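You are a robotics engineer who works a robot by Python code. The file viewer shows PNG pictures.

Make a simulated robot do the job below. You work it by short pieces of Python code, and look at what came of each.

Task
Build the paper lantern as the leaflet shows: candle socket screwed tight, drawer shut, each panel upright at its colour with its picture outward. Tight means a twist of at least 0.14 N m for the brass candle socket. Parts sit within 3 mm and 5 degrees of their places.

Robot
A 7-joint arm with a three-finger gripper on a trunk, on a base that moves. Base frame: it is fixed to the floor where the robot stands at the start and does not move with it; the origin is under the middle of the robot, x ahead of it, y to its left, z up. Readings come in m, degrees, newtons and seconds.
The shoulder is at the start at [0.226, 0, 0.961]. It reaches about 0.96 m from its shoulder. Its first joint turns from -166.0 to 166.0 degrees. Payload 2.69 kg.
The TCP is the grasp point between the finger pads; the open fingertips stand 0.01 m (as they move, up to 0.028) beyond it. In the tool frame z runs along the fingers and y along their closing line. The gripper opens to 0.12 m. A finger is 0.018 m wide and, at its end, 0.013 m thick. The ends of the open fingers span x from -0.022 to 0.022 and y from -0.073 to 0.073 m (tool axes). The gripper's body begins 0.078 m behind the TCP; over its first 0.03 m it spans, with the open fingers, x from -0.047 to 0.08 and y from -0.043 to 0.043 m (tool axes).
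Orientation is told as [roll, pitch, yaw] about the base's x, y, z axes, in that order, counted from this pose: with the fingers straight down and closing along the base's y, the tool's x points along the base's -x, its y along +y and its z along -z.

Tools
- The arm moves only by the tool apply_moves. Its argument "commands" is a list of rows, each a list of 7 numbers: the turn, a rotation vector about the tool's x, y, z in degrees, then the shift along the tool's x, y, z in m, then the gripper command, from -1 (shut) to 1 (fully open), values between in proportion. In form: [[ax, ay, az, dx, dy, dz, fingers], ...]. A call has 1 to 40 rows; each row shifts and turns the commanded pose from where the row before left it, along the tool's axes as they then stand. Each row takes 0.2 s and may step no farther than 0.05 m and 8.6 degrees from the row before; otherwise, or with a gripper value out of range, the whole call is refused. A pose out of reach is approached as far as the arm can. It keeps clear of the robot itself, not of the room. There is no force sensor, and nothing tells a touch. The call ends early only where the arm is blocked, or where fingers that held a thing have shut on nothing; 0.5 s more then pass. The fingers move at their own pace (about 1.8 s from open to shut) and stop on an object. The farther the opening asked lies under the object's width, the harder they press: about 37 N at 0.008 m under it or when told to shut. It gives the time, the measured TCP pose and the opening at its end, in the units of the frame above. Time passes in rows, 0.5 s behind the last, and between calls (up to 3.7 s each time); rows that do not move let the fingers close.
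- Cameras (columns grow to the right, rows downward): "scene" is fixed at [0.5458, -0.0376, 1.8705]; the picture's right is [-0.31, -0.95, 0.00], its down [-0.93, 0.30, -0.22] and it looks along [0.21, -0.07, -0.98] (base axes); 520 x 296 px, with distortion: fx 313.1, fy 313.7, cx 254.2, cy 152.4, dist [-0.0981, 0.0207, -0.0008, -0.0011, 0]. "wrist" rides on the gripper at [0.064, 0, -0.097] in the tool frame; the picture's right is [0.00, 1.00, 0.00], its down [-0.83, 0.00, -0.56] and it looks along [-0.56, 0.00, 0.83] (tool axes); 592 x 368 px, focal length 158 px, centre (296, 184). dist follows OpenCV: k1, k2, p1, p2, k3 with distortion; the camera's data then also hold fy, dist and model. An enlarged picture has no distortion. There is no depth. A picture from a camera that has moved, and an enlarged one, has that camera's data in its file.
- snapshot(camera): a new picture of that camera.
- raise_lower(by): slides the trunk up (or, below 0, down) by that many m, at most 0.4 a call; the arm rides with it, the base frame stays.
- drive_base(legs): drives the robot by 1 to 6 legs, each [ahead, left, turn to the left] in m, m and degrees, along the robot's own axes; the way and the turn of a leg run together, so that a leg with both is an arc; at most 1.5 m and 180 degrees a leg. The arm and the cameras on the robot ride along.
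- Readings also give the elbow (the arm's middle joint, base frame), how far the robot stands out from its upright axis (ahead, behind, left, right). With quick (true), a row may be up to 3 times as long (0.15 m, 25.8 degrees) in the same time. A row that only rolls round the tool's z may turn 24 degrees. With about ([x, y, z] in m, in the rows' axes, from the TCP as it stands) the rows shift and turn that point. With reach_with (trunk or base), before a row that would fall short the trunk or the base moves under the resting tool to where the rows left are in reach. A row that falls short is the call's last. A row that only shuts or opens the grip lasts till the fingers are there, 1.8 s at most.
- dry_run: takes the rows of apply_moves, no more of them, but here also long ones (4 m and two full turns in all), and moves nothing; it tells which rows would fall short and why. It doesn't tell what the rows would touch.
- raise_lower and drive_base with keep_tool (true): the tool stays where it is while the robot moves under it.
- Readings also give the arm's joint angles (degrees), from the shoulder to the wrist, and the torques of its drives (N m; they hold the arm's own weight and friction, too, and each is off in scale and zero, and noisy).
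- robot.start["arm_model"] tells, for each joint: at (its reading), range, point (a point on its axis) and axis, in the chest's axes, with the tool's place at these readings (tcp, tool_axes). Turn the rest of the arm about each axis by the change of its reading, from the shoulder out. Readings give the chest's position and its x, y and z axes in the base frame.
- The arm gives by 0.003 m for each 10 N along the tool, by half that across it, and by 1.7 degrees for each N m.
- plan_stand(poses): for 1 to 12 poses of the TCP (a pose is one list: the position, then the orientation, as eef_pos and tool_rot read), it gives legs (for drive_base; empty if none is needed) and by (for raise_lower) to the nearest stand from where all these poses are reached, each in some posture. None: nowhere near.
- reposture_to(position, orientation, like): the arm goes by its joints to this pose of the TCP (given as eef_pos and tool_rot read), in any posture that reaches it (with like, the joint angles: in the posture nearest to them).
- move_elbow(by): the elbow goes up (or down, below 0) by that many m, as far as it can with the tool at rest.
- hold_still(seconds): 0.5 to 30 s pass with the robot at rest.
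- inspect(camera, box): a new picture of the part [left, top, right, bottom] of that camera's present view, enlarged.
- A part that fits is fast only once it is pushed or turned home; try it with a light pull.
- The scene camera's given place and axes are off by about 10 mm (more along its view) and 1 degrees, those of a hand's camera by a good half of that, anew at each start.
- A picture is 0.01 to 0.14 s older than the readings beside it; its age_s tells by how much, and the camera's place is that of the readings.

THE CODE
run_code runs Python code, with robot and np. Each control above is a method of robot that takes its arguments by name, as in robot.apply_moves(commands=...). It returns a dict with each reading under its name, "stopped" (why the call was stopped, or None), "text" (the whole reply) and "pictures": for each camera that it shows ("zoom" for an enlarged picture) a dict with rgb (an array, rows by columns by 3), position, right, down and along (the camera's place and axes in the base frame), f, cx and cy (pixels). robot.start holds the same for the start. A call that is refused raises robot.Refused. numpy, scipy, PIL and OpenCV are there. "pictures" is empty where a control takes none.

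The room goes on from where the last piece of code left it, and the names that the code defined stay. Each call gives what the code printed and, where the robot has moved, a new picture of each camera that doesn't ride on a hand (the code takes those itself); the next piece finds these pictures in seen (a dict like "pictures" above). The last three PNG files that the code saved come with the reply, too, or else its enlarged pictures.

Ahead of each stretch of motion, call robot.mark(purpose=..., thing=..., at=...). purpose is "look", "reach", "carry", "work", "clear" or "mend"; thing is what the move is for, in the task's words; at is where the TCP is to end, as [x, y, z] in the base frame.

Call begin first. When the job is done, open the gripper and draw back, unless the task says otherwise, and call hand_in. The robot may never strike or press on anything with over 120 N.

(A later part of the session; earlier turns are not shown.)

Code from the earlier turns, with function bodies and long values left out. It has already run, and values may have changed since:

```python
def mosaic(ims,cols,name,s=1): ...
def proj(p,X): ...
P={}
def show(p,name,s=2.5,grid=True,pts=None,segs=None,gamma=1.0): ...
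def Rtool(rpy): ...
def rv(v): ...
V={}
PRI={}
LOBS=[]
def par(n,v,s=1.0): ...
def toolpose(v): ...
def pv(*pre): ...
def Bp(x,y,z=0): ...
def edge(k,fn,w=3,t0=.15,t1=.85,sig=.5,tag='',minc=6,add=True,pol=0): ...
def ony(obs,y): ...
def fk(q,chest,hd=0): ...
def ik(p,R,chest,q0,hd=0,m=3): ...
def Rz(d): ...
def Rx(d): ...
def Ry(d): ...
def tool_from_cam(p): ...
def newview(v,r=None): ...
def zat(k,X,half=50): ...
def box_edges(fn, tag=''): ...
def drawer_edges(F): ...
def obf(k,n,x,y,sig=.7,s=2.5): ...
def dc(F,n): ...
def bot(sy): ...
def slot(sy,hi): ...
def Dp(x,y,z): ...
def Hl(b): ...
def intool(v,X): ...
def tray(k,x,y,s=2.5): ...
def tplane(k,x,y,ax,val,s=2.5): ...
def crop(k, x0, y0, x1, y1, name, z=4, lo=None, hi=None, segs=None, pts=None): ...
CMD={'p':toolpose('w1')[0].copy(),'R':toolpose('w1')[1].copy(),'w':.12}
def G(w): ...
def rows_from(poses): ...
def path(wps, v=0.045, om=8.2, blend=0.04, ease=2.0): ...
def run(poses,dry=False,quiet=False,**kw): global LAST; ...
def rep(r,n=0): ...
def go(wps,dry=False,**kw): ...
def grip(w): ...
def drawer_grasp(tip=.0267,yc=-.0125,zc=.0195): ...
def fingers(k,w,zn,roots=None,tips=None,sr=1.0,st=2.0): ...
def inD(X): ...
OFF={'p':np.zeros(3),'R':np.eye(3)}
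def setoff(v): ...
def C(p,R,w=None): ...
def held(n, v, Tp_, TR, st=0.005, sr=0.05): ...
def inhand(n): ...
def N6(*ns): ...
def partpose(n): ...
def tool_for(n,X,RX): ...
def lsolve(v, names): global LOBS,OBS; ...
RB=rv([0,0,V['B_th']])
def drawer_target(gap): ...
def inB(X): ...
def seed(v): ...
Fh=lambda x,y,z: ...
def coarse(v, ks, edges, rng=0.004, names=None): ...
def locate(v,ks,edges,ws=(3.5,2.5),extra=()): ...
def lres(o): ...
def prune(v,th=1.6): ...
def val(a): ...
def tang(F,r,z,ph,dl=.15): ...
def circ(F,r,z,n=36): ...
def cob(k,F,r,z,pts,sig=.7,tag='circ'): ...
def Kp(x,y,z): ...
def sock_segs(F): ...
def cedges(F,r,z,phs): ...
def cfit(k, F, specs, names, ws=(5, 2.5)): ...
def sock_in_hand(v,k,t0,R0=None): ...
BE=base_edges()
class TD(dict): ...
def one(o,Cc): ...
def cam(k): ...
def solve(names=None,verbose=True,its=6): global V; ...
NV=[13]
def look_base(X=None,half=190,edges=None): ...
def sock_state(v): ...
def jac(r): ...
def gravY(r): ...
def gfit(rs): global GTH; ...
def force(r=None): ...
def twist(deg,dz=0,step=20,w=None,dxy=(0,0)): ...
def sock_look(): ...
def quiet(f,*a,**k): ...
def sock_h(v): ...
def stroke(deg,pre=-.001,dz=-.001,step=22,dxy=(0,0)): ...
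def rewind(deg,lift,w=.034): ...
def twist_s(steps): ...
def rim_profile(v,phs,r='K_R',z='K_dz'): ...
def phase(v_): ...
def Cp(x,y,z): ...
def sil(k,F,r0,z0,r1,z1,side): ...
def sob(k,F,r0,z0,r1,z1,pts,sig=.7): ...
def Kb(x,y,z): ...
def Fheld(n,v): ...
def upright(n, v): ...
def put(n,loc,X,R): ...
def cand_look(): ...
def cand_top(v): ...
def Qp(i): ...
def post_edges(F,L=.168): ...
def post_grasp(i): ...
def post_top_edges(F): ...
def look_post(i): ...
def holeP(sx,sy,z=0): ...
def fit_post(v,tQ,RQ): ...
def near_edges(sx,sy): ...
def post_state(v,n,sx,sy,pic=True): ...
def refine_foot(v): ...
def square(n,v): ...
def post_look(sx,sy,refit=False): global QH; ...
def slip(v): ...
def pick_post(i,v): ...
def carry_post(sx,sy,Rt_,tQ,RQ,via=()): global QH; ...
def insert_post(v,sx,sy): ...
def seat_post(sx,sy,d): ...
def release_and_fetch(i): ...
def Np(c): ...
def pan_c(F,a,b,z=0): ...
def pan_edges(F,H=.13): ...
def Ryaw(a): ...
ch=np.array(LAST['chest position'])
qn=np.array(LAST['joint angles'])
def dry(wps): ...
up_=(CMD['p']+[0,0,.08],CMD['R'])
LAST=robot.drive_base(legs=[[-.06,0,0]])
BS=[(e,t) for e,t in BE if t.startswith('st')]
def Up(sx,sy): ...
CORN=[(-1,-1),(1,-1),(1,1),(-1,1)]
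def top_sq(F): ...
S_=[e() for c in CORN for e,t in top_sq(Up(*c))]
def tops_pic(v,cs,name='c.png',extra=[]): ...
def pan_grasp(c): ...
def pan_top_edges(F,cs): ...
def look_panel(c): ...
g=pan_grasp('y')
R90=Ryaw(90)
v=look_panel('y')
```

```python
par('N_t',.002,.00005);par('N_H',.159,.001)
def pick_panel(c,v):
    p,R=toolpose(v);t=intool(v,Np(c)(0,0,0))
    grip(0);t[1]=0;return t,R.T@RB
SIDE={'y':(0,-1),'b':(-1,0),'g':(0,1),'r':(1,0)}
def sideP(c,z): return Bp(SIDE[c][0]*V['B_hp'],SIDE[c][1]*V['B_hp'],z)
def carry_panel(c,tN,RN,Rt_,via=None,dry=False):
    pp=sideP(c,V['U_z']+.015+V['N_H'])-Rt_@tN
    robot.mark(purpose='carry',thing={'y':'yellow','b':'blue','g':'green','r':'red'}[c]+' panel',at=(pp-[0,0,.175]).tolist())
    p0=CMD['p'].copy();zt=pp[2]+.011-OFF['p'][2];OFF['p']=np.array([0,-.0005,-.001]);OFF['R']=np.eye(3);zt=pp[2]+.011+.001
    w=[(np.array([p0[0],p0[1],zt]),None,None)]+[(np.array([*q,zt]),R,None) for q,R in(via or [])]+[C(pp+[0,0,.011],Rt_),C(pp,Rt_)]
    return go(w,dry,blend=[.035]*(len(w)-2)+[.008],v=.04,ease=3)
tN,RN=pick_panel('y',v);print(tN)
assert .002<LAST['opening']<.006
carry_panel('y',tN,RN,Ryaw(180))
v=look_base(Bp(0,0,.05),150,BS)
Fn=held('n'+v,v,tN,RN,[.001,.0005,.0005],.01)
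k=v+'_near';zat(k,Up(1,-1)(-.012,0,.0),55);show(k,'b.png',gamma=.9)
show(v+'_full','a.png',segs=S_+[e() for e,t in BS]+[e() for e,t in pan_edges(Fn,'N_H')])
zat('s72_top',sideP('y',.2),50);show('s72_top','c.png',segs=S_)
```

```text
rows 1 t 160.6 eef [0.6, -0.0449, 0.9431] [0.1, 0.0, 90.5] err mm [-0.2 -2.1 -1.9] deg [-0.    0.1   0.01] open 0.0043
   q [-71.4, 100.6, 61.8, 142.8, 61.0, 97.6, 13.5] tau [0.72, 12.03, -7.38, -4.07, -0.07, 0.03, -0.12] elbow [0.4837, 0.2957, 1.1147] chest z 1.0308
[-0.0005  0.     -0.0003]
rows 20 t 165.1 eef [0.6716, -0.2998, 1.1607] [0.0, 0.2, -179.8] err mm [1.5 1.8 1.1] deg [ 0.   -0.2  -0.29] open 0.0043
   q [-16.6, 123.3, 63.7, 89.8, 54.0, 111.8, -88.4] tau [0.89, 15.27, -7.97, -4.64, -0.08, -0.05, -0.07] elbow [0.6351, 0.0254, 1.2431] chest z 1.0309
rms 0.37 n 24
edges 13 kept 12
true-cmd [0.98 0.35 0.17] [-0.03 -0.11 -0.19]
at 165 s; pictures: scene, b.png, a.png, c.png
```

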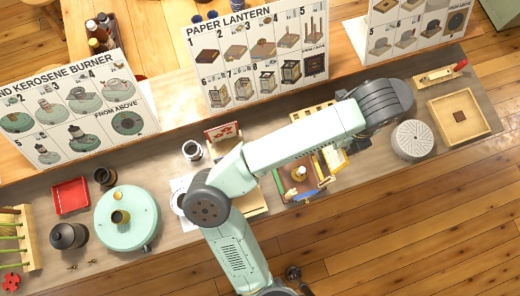

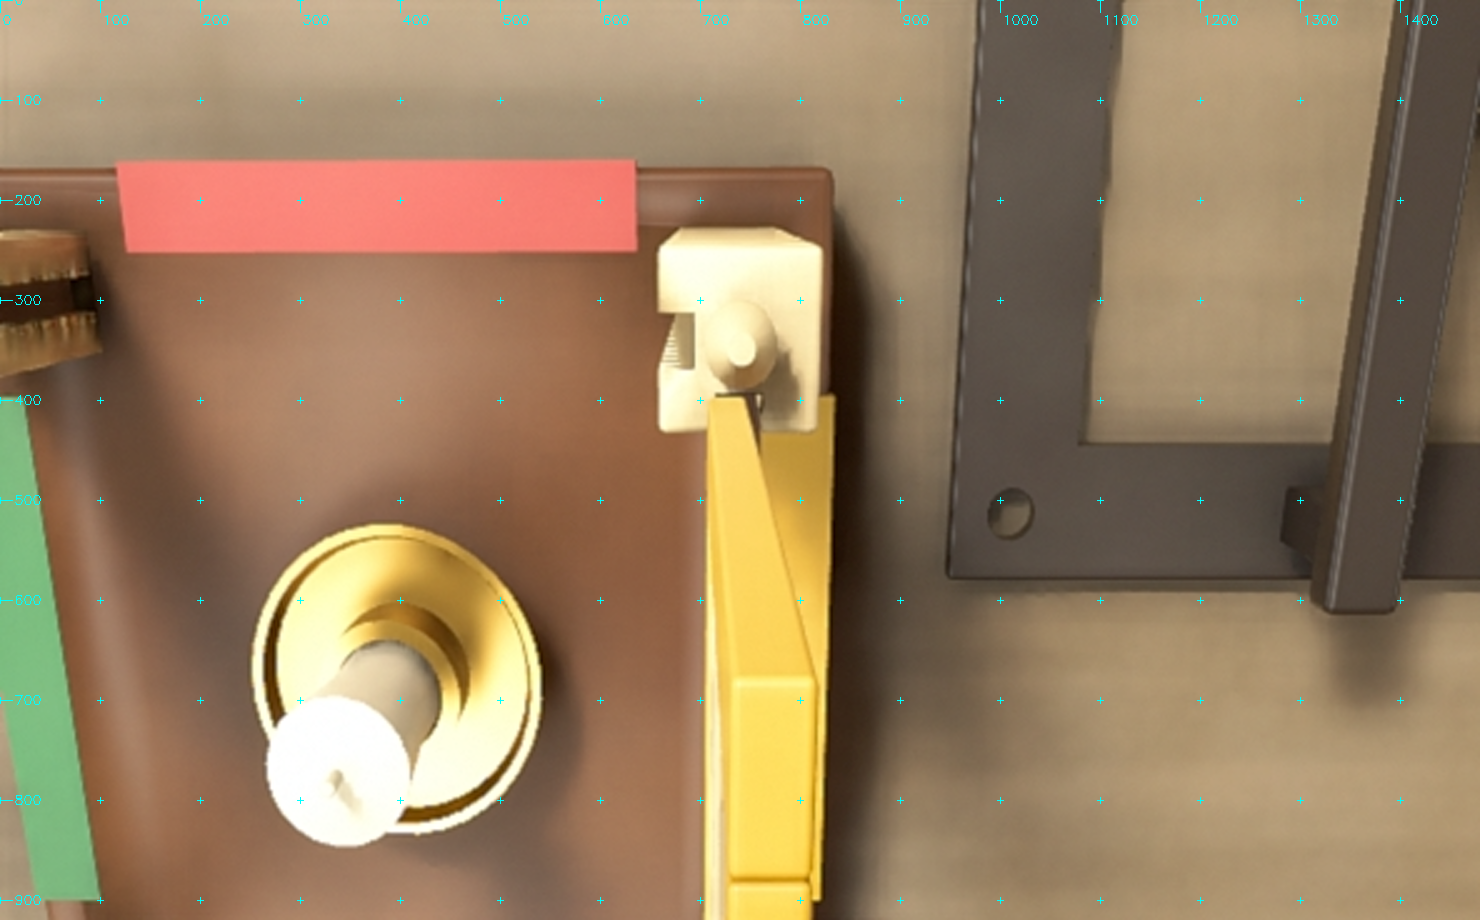

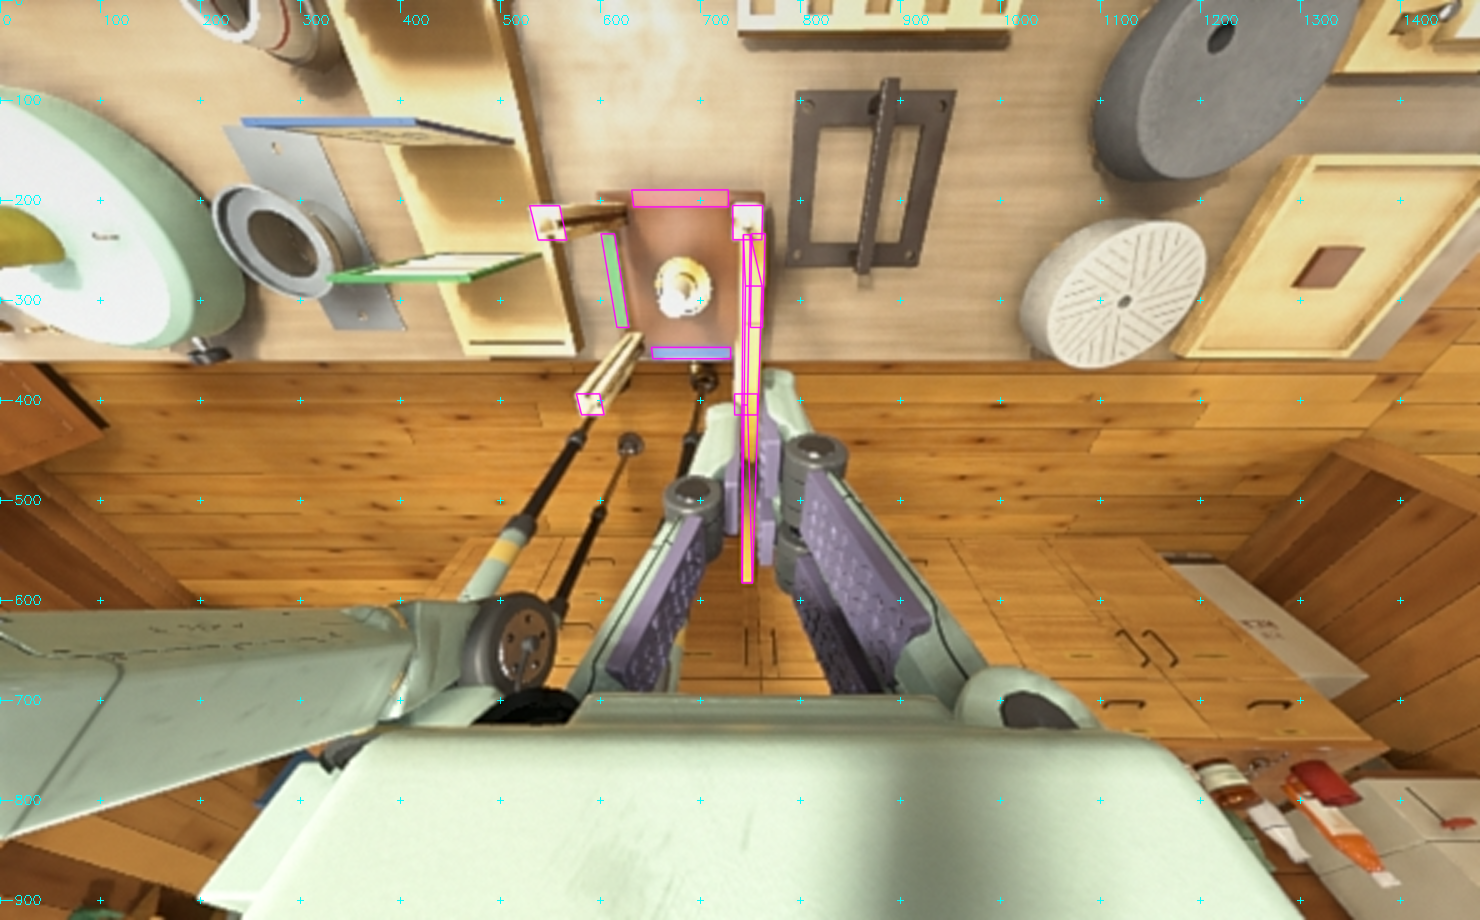

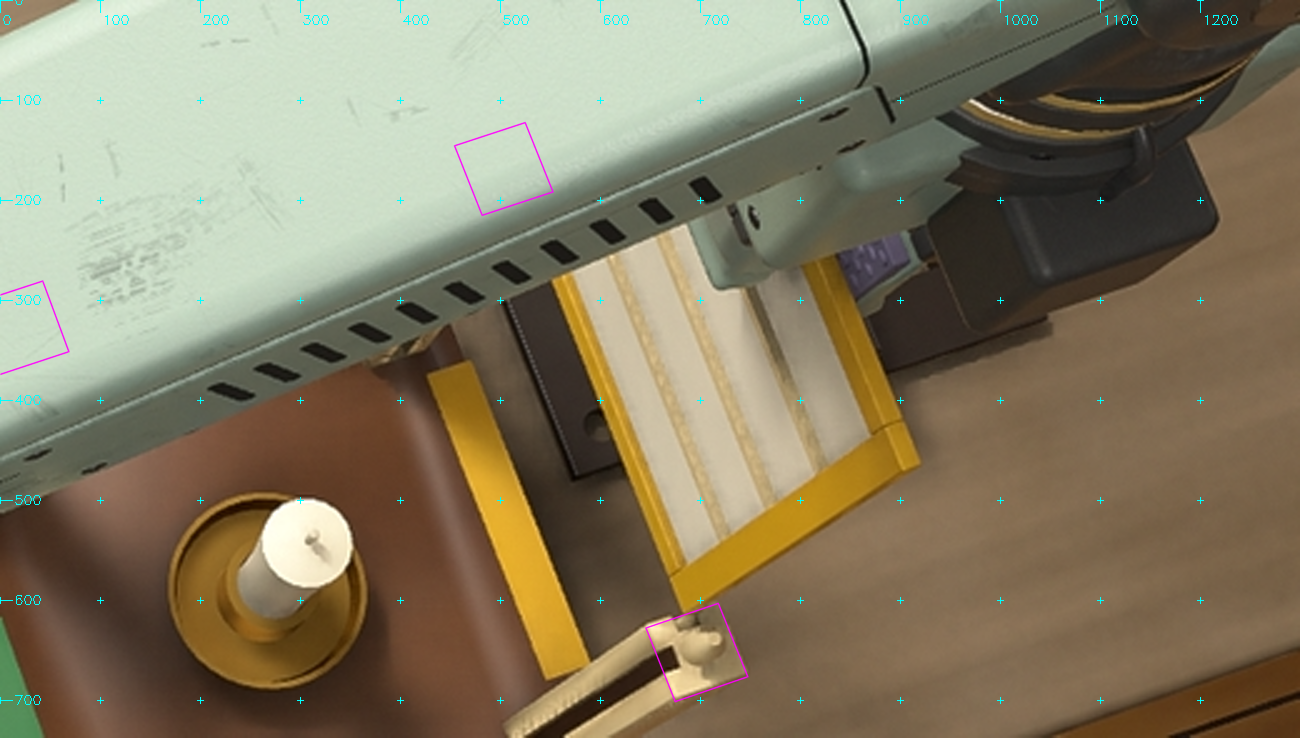

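```python
def near_post(c,v):
    d=toolpose(v)[1][:,0];s=SIDE[c];return (s[0] or int(np.sign(d[0])),s[1] or int(np.sign(d[1])))
def refine_near(c,v):
    k=v+'_near';np_=near_post(c,v)
    if k not in P: zat(k,Up(*np_)(0,0,0)-toolpose(v)[1][:,0]*.012,55)
    for w in(3.5,2):
        LOBS[:]=[o for o in LOBS if not(o[0]==k and o[4].startswith('L:'))]
        n=[edge(k,e,w,.05,.95,tag='L:'+t,sig=.3,minc=4) is not None for e,t in top_sq(Up(*np_))]+[edge(k,e,2.5,tag='L:'+t,sig=.4) is not None for e,t in BS]
        quiet(lsolve,v,N6(v))
    prune(v,1.3);quiet(lsolve,v,N6(v));quiet(setoff,v)
def fit_panel(v,tN,RN):
    n='n'+v;S=RN if RN[0,1]>0 else RN@Rz(180)   # part y toward the camera
    F=held(n,v,tN,S,[.001,.0005,.0005],[.01,.01,.003]);k=v+'_near';kt=v+'_p'
    if kt not in P: zat(kt,F(0,0,0),115)
    E=dict((t,e) for e,t in pan_edges(F,'N_H'))
    for w in(4,2):
        LOBS[:]=[o for o in LOBS if not(o[0] in(k,kt) and o[4]=='nh')]
        got=[edge(k,E['x10'],w+1,tag='nh',sig=.3),edge(k,E['x11'],w+2,tag='nh',sig=.8,minc=3)]+[edge(k,E[t],w,.03,.6,tag='nh',sig=.3,minc=3) for t in('z01','z11')]+[edge(kt,E[t],2.5,*r,tag='nh',minc=3) for t in('y01','y11') for r in((.02,.2),(.7,.95))]
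        quiet(lsolve,v,N6(n))
    print('panel edges',[int(g is not None) for g in got],'res',[np.abs(lres(o)).max().round(1) for o in LOBS if o[0] in(k,kt) and o[4]=='nh'])
    return n
def panel_state(c,v,pic=True):
    F=Fheld(NH,v);out=[]
    for s in(1,-1):
        X=F(0,s*V['N_w'],-V['N_H']);d=rv([0,0,-V['B_th']])@(X-sideP(c,V['U_z']));j=0 if SIDE[c][0]==0 else 1;d[j]-=np.sign(d[j])*V['N_w'];out.append(d)
    S=rv([0,0,-V['B_th']])@toolpose(v)[1]@inhand(NH)[1]
    print('NEAR mm',(out[0]*1000).round(2),'FAR mm',(out[1]*1000).round(2),'tilt',np.degrees(S[:2,2]).round(2))
    if pic:
        k=v+'_near';U=Up(*near_post(c,v));q=(proj(cam(k),U(0,0,0))*2.5).astype(int);E=dict((t,e) for e,t in pan_edges(F,'N_H'))
        bx=(q[0]-130,q[1]-110,q[0]+130,q[1]+150);a=crop(k,*bx,None,2.7,0,255);b=crop(k,*bx,None,2.7,0,255,segs=[E[t]() for t in('x10','z01','z11')]+[e() for e,t in top_sq(U)]);mosaic([a,b],2,'a.png')
    return (out[0]+out[1])/2
refine_near('y',v);NH=fit_panel(v,tN,RN);panel_state('y',v);pv(NH+'t',NH+'r')
F=Fheld(NH,v);crop('s72_top',520,330,960,720,'b.png',2.3,0,255,segs=[e() for e,t in pan_edges(F,'N_H')])
```

```text
panel edges [1, 1, 1, 1, 1, 1, 1, 1] res [np.float64(1.1), np.float64(0.2), np.float64(1.6), np.float64(0.2), np.float64(0.0), np.float64(0.8), np.float64(0.1), np.float64(0.9)]
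NEAR mm [ 2.09  1.72 16.5 ] FAR mm [ 2.09  2.05 16.14] tilt [-0.19 -0.35]
nw67t.x=-0.0004(0.1)  nw67t.y=-0.0002(0.1)  nw67t.z=-0.0005(0.5)
nw67r.x=0.0062(0.7)  nw67r.y=0.0037(0.6)  nw67r.z=-0.0021(1.2)
at 165 s; pictures: a.png, b.png
```

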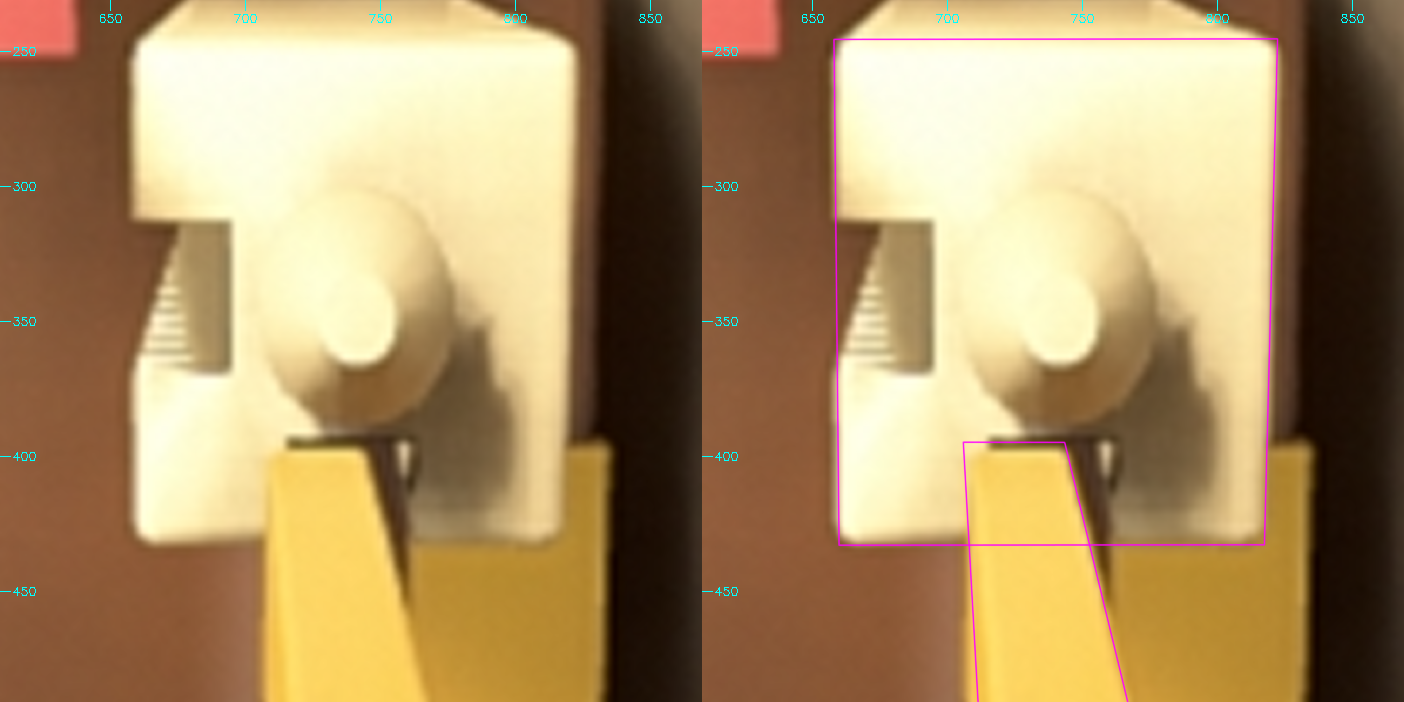

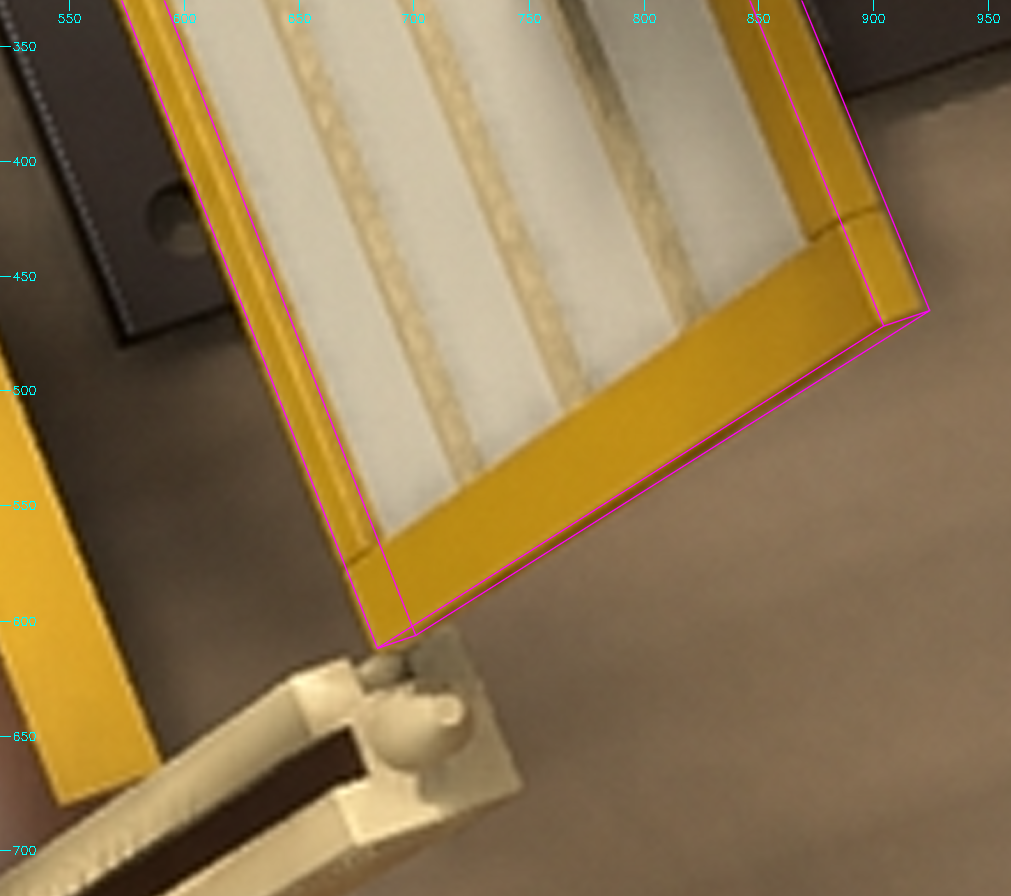

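```python
nfoot=[0,0,-V['N_H']]
def panel_look(c,refit=False):
    global NH
    v=quiet(look_base,Bp(0,0,.05),150,BS);refine_near(c,v)
    if refit: NH=fit_panel(v,*inhand(NH))
    d=panel_state(c,v);setoff(v);force();return v,d
def panel_align(c,v,z=.003):
    Ru=square(NH,v)
    go([put(NH,nfoot,sideP(c,V['U_z']+.011),Ru),put(NH,nfoot,sideP(c,V['U_z']+z),Ru)],v=.005,ease=1,blend=0)
panel_align('y',v)
v,d=panel_look('y',True)
```

```text
rows 4 t 166.1 eef [0.6715, -0.3029, 1.1471] [0.6, 0.1, -179.4] err mm [ 2.9 -0.4  0.8] deg [-0.24 -0.29 -0.07] open 0.0043
   q [-17.2, 122.4, 64.2, 91.8, 54.2, 110.1, -89.5] tau [0.5, 14.5, -8.78, -4.46, -0.01, -0.05, -0.11] elbow [0.6343, 0.0255, 1.2369] chest z 1.0309
panel edges [1, 1, 1, 1, 1, 0, 1, 1] res [np.float64(0.2), np.float64(0.1), np.float64(1.6), np.float64(0.2), np.float64(0.5), np.float64(0.1), np.float64(0.8)]
NEAR mm [ 0.89 -1.3   3.69] FAR mm [ 0.89 -1.87  3.77] tilt [0.04 0.14]
true-cmd [ 2.47 -0.98  0.62] [-0.14 -0.07  0.14]
force by hand [-0.3  0.1 -0.9] twist -0.002
at 166 s; pictures: scene, a.png
```

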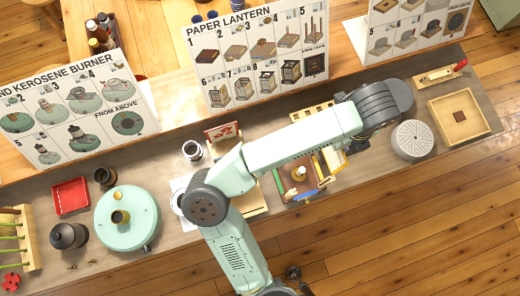

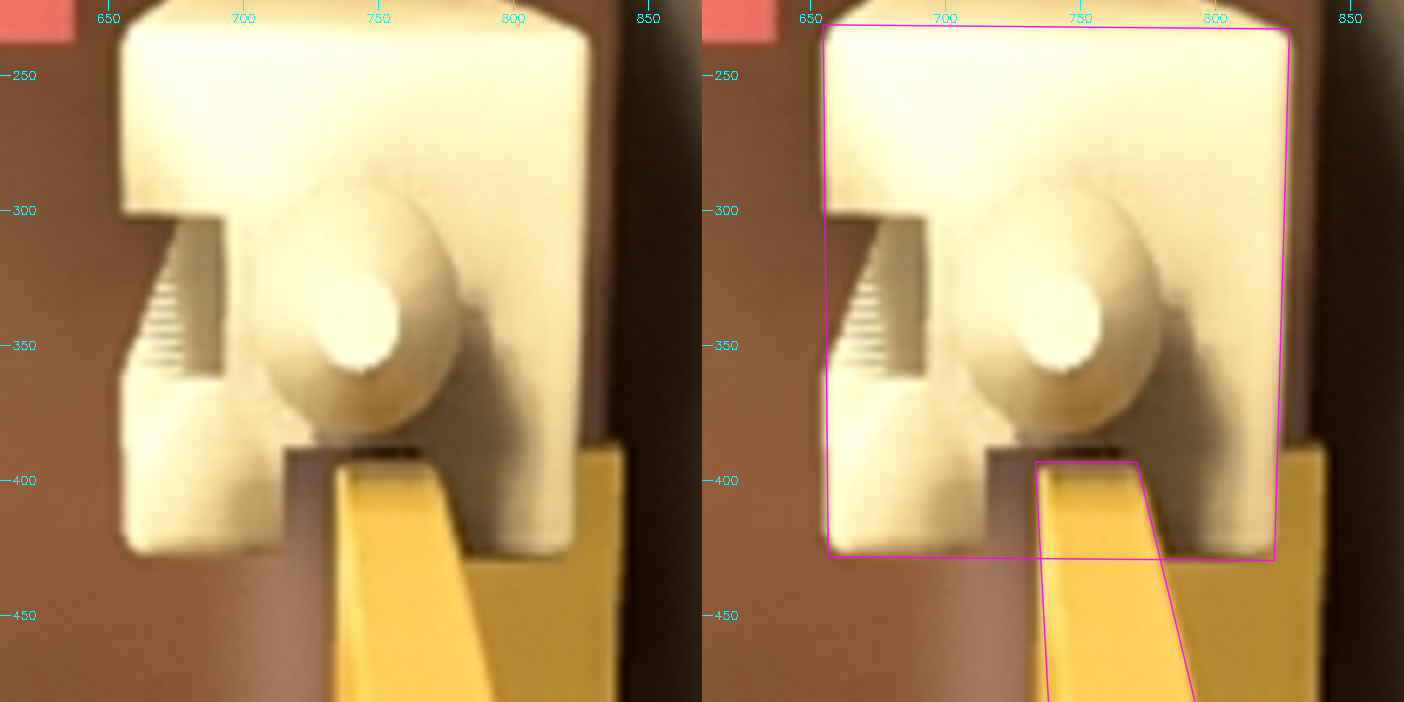

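```python
def panel_nudge(c,v,d,z,gain=1,yawfix=.7):
    S=rv([0,0,-V['B_th']])@toolpose(v)[1]@inhand(NH)[1];ye=(np.degrees(np.arctan2(S[1,0],S[0,0]))+45)%90-45
    R_=Rz(-ye*yawfix if abs(ye)>.15 else 0)@CMD['R'];p0=CMD['p']-RB@[d[0],d[1],0]*gain;dz=z-d[2]
    zs=[dz] if abs(dz)<.0028 else [-min(.0008,max(d[2]-.0008,0)),dz/2,dz]
    run([(p0+[0,0,a],R_,0) for a in zs])
panel_nudge('y',v,d,.0016)
v,d=panel_look('y')
```

```text
rows 1 t 166.8 eef [0.6712, -0.3017, 1.1443] [0.6, 0.1, -179.5] err mm [ 3.5 -0.7  0.1] deg [-0.24 -0.29  0.04] open 0.0043
   q [-17.6, 122.1, 64.0, 92.6, 54.3, 109.8, -89.7] tau [0.77, 14.5, -8.39, -4.54, 0.05, 0.09, -0.04] elbow [0.6365, 0.0314, 1.2365] chest z 1.0309
NEAR mm [-0.15  0.1   0.49] FAR mm [-0.15 -0.31  0.53] tilt [0.02 0.16]
true-cmd [ 2.26 -1.01 -0.47] [-0.16 -0.1   0.27]
force by hand [-0.3  0.2 -1.4] twist 0.068
at 167 s; pictures: scene, a.png
```

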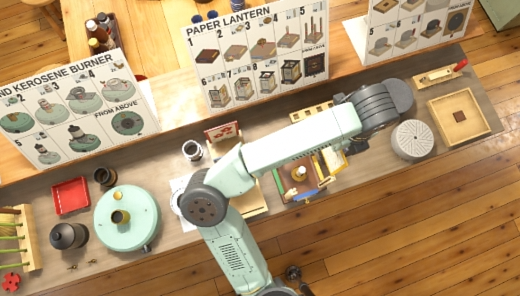

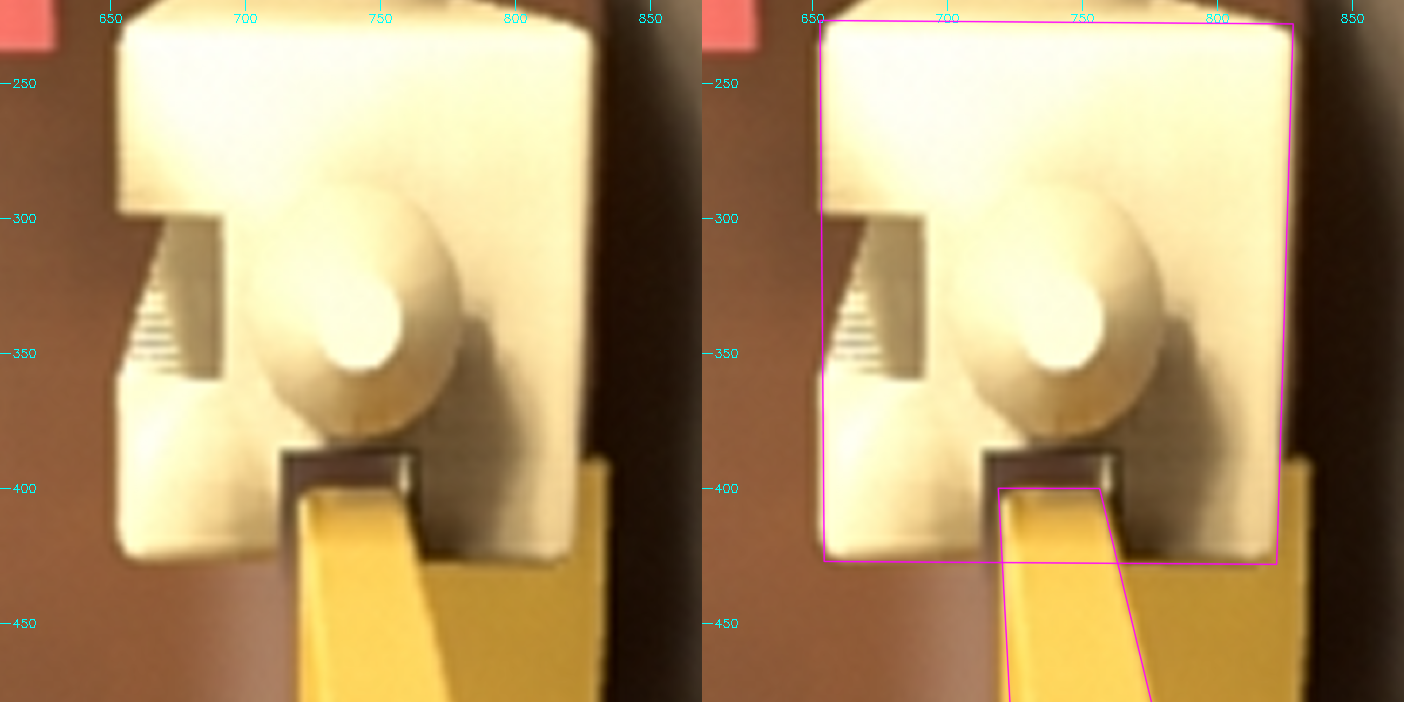

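```python
go([(CMD['p']+[0,.0001,-.008],None,0)],v=.003,ease=1)
v,d=panel_look('y')
```

```text
rows 4 t 167.7 eef [0.6696, -0.3011, 1.1369] [0.6, 0.1, -179.4] err mm [ 1.9 -0.2  0.7] deg [-0.24 -0.29  0.14] open 0.0043
   q [-18.1, 121.5, 64.3, 93.9, 54.5, 109.0, -90.1] tau [1.2, 14.54, -8.7, -4.94, 0.02, -0.05, -0.04] elbow [0.6385, 0.0327, 1.2333] chest z 1.0309
NEAR mm [-0.53  1.12 -7.23] FAR mm [-0.53  0.6  -7.24] tilt [-0.01  0.08]
true-cmd [ 1.8  -0.38 -0.21] [-0.08 -0.12  0.33]
force by hand [-0.3 -0.6 -0.5] twist 0.068
at 168 s; pictures: scene, a.png
```

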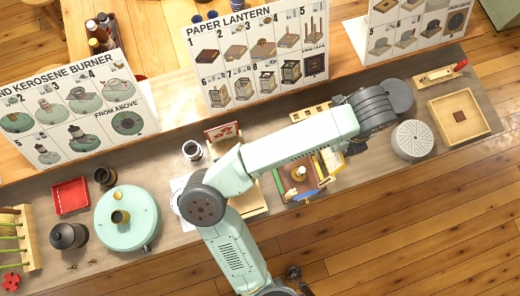

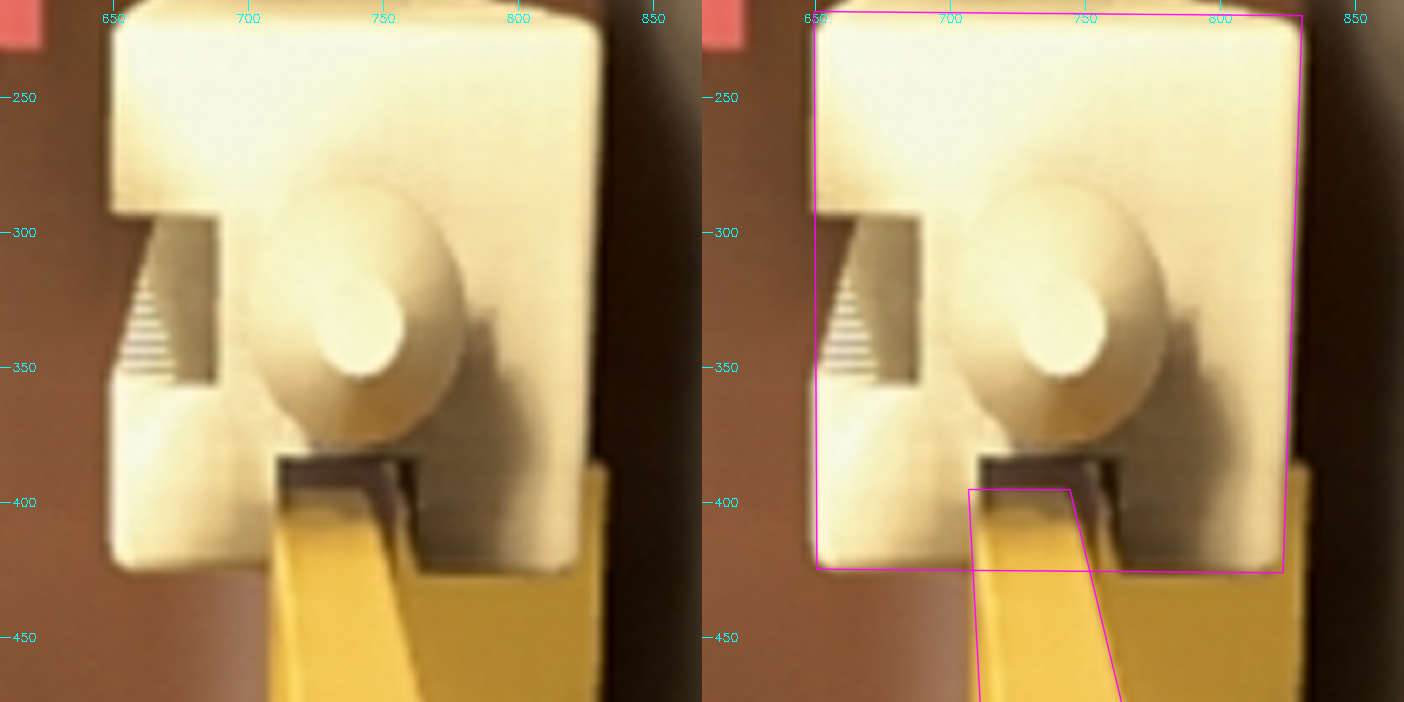

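```python
def panel_slide(c,v,d,z,gain=.8):
    S=rv([0,0,-V['B_th']])@toolpose(v)[1]@inhand(NH)[1];ye=(np.degrees(np.arctan2(S[1,0],S[0,0]))+45)%90-45
    R_=Rz(-ye*.7)@CMD['R'];p0=CMD['p']-RB@[d[0],d[1],0]*gain;dz=z-d[2]
    go([(p0+[0,0,dz*.2],R_,0),(p0+[0,0,dz],R_,0)],v=.016,ease=1.5,blend=0)
robot.mark(purpose='work',thing='yellow panel',at=sideP('y',.159).tolist())
panel_slide('y',v,d,-.085)
v,d=panel_look('y')
```

```text
rows 7 t 169.9 eef [0.6689, -0.3024, 1.0574] [0.5, -0.2, -179.9] err mm [ 0.8 -0.9 -1. ] deg [-0.15  0.01 -0.16] open 0.0043
   q [-20.2, 115.7, 68.4, 104.4, 58.9, 101.9, -92.8] tau [1.06, 15.55, -9.48, -4.52, -0.38, -0.03, -0.11] elbow [0.6541, 0.0509, 1.2008] chest z 1.0306
NEAR mm [ -2.     1.14 -86.13] FAR mm [ -2.     1.47 -85.83] tilt [0.16 0.02]
true-cmd [ 0.37  0.59 -1.19] [-0.03  0.05  0.07]
force by hand [-1.3 -0.   0.9] twist -0.002
at 170 s; pictures: scene, a.png
```

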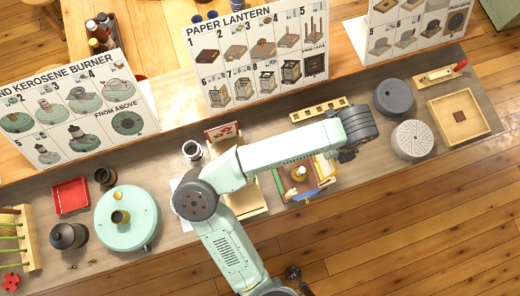

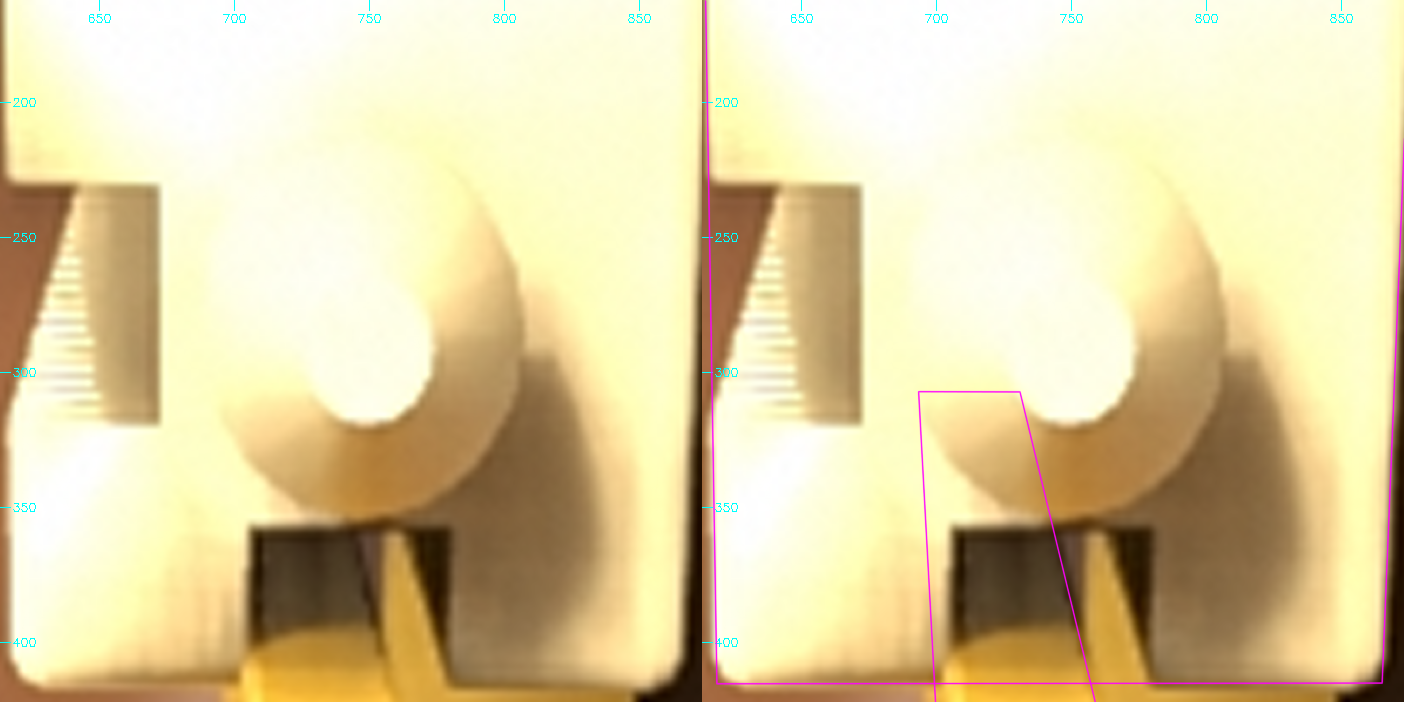

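```python
panel_slide('y',v,d,-.162,gain=1.2)
def panel_end(c):
    v=quiet(look_base,Bp(0,0,.05),190,BS);d=panel_state(c,v,False);setoff(v);force();F=Fheld(NH,v)
    k=v+'_near';zat(k,Up(*near_post(c,v))(0,0,0)-toolpose(v)[1][:,0]*.012,70)
    mosaic([show(v+'_base',None,1.25,False,segs=S_+[e() for e,t in BS]),show(k,None,1.25,False,segs=S_+[e() for e,t in pan_edges(F,'N_H') if t in('x11','y01','y11')])],2,'a.png');return v,d
v,d=panel_end('y')
```

```text
rows 7 t 171.6 eef [0.6688, -0.3036, 0.9859] [0.3, 0.0, -179.8] err mm [-1.7 -0.5  3.5] deg [ 0.05 -0.19 -0.18] open 0.0043
   q [-20.6, 111.3, 74.9, 110.9, 64.5, 95.3, -94.6] tau [0.57, 14.34, -8.18, -3.08, -0.03, -0.22, -0.18] elbow [0.6675, 0.0552, 1.174] chest z 1.0308
NEAR mm [  -0.22   -1.31 -157.99] FAR mm [  -0.22   -1.04 -157.96] tilt [ 0.01 -0.08]
true-cmd [-0.65 -0.62  2.83] [ 0.08 -0.1  -0.02]
force by hand [-0.  -0.4 -5. ] twist -0.072
at 172 s; pictures: scene, a.png
```

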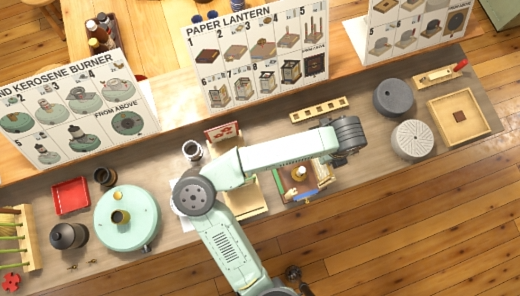

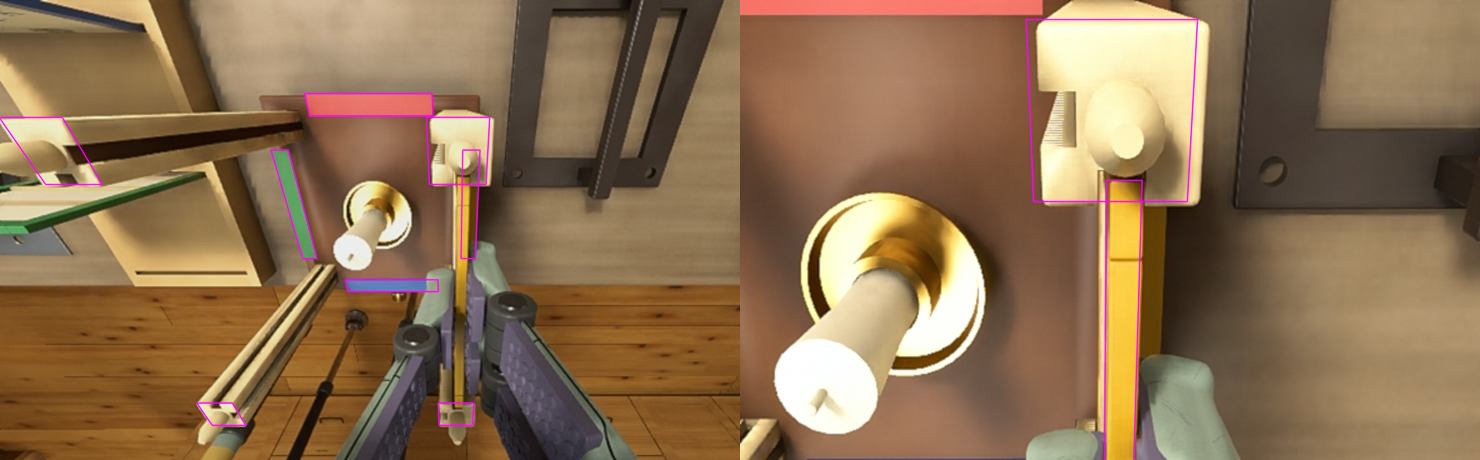

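```python
def far_pic(c,v,name='b.png'):
    n=near_post(c,v);f=(n[0] if SIDE[c][0] else -n[0],n[1] if SIDE[c][1] else -n[1]);k=v+'_far';zat(k,Up(*f)(0,0,0),49);q=(proj(cam(k),Up(*f)(0,0,0))*2.5).astype(int)
    crop(k,q[0]-220,q[1]-200,q[0]+220,q[1]+150,name,2.2,0,255)
far_pic('y',v)
```

```text
at 172 s; pictures: b.png
```

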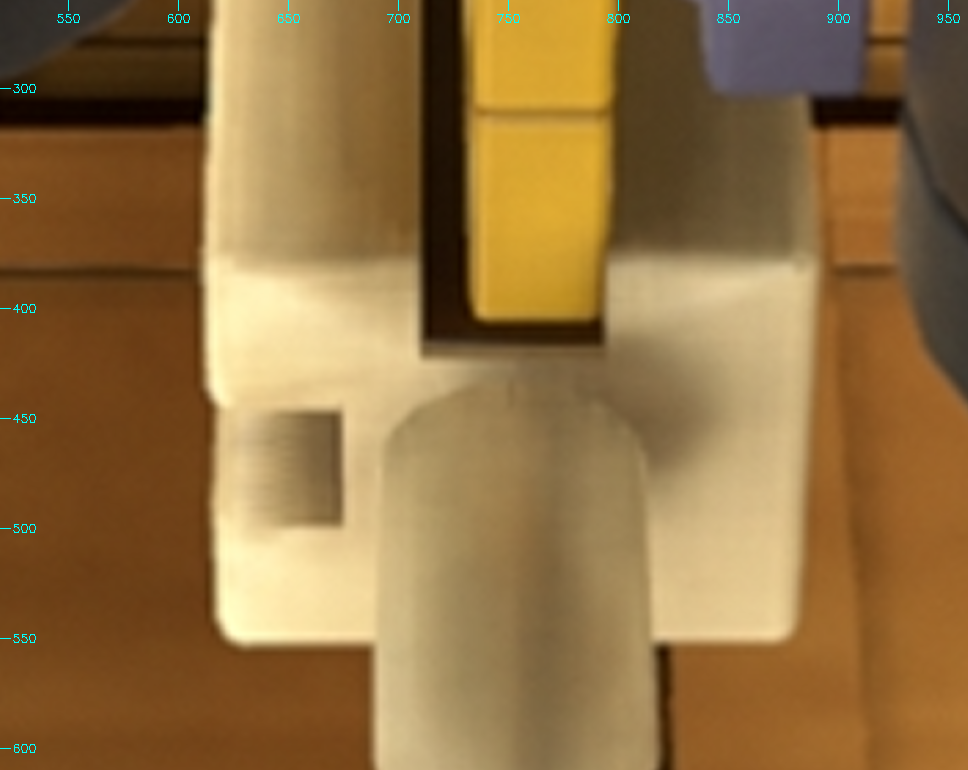

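```python
import inspect
robot.mark(purpose='clear',thing='yellow panel',at=[0.669,-0.303,1.062])
run([(CMD['p']+[0,.0007,.002],CMD['R'],0),(CMD['p']+[0,.0007,.002],CMD['R'],.024)])
OFF['p']=np.array([0,-.0005,-.001]);OFF['R']=np.eye(3)
c='b';g=pan_grasp(c);R=Ryaw(90+V['B_th'])
print(g,R.round(3),Ryaw(90).round(3))
robot.mark(purpose='reach',thing='blue panel',at=g.tolist())
p0=CMD['p'].copy()
go([(np.array([p0[0],p0[1],1.068]),None,.024),C(g+[0,0,.12],R,.024),C(g+[0,0,.05],R,.024)],blend=[.02,.03],v=.04,ease=3)
v=look_panel(c)
print(LAST['joint angles'] if 'joint angles' in LAST else LAST.keys())
```

```text
rows 2 t 172.5 eef [0.6715, -0.3034, 0.985] [0.3, 0.0, -179.8] err mm [ 1.  -1.   0.6] deg [ 0.05 -0.19 -0.18] open 0.0239
   q [-20.7, 111.3, 74.8, 110.9, 64.5, 95.4, -94.5] tau [0.64, 15.04, -9.62, -3.81, -0.03, 0.02, -0.06] elbow [0.6689, 0.0585, 1.172] chest z 1.0306
[ 0.7802 -0.0408  0.945 ] [[ 0.009 -1.     0.   ]
 [-1.    -0.009  0.   ]
 [ 0.     0.    -1.   ]] [[ 0.009 -1.     0.   ]
 [-1.    -0.009  0.   ]
 [ 0.     0.    -1.   ]]
rows 18 t 176.5 eef [0.7809, -0.0427, 0.9959] [0.0, 0.1, 90.2] err mm [ 0.7 -2.4 -0.1] deg [-0.1 -0.  -0.3] open 0.0239
   q [-55.5, 106.1, 71.0, 107.8, 68.3, 102.2, 32.5] tau [0.25, 15.9, -9.58, -2.89, -0.05, -0.06, -0.1] elbow [0.5627, 0.2341, 1.1391] chest z 1.0304
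true-cmd [ 1.47 -1.08 -0.52] [-0.1   0.   -0.11]
panel top in tool [-0.6794  1.4673 52.4757]
[-55.5, 106.1, 71.0, 107.8, 68.3, 102.2, 32.5]
at 176 s; pictures: scene, a.png
```

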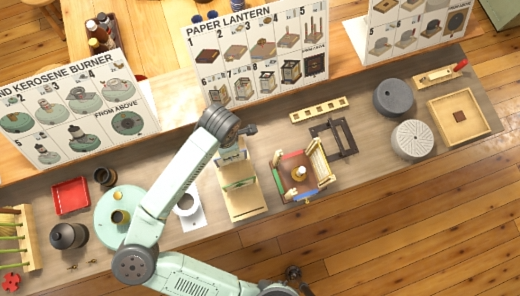

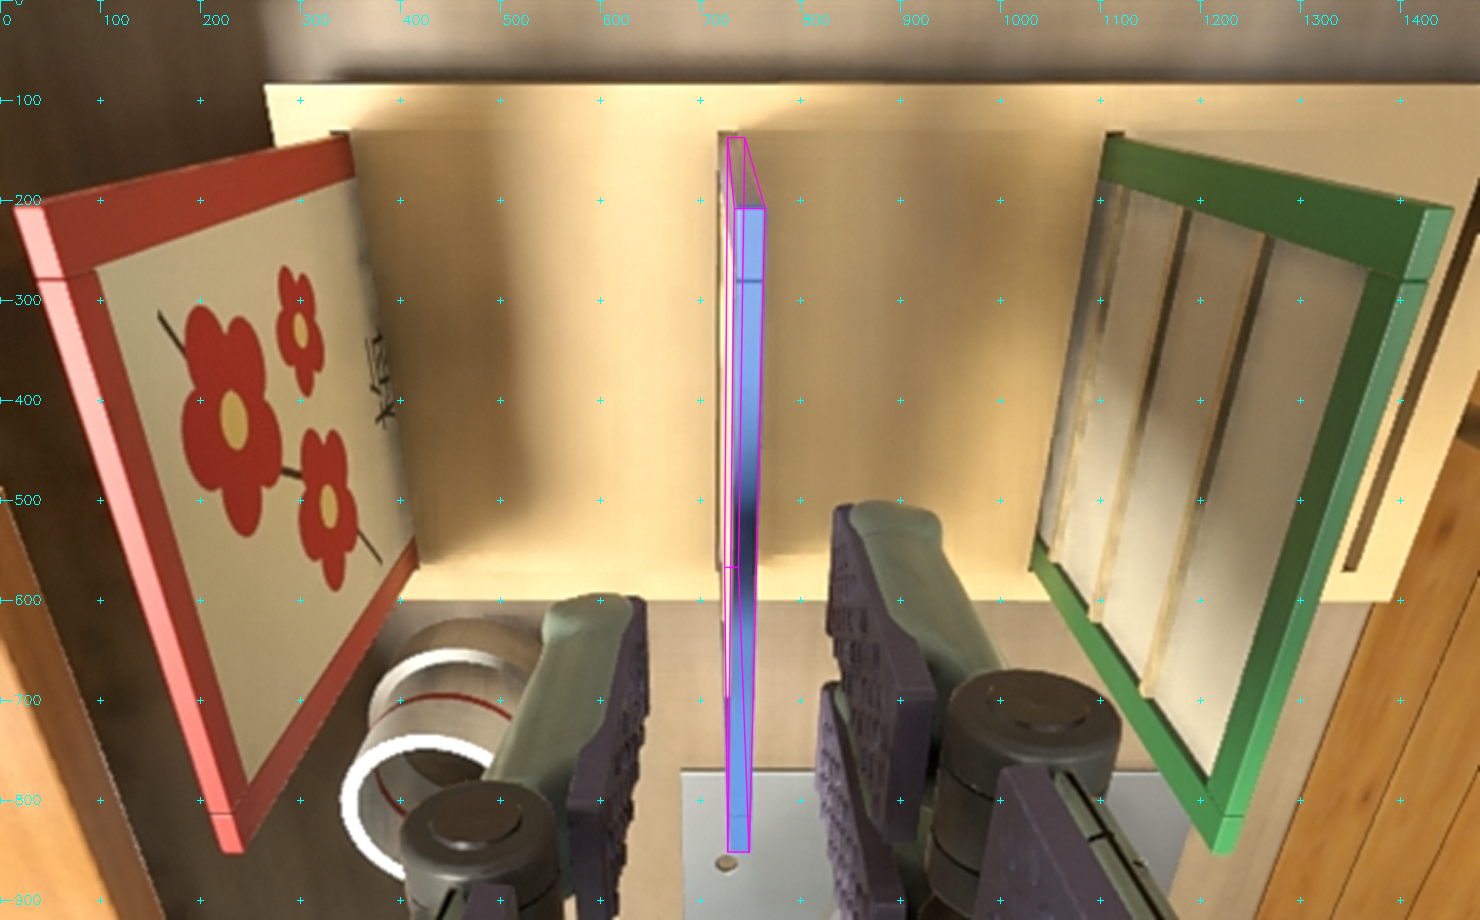

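```python
t=intool(v,Np(c)(0,0,0));Rv=toolpose(v)[1]
go([(CMD['p']+Rv@np.array([t[0],0.0002,t[2]-.002]),None,.024)],v=.02,ease=2)
v=look_panel(c)
```

```text
rows 5 t 177.7 eef [0.7818, -0.04, 0.9473] [-0.1, 0.1, 90.4] err mm [ 1.8 -0.3  1.8] deg [-0.1 -0.1 -0.1] open 0.0239
   q [-56.5, 102.5, 75.4, 111.7, 72.7, 98.5, 31.6] tau [0.5, 16.36, -10.3, -2.23, -0.09, 0.01, -0.09] elbow [0.5627, 0.2396, 1.1185] chest z 1.0304
true-cmd [1.56 0.27 1.04] [-0.09 -0.06 -0.01]
panel top in tool [1.3448 1.3643 3.5646]
at 178 s; pictures: scene, a.png
```

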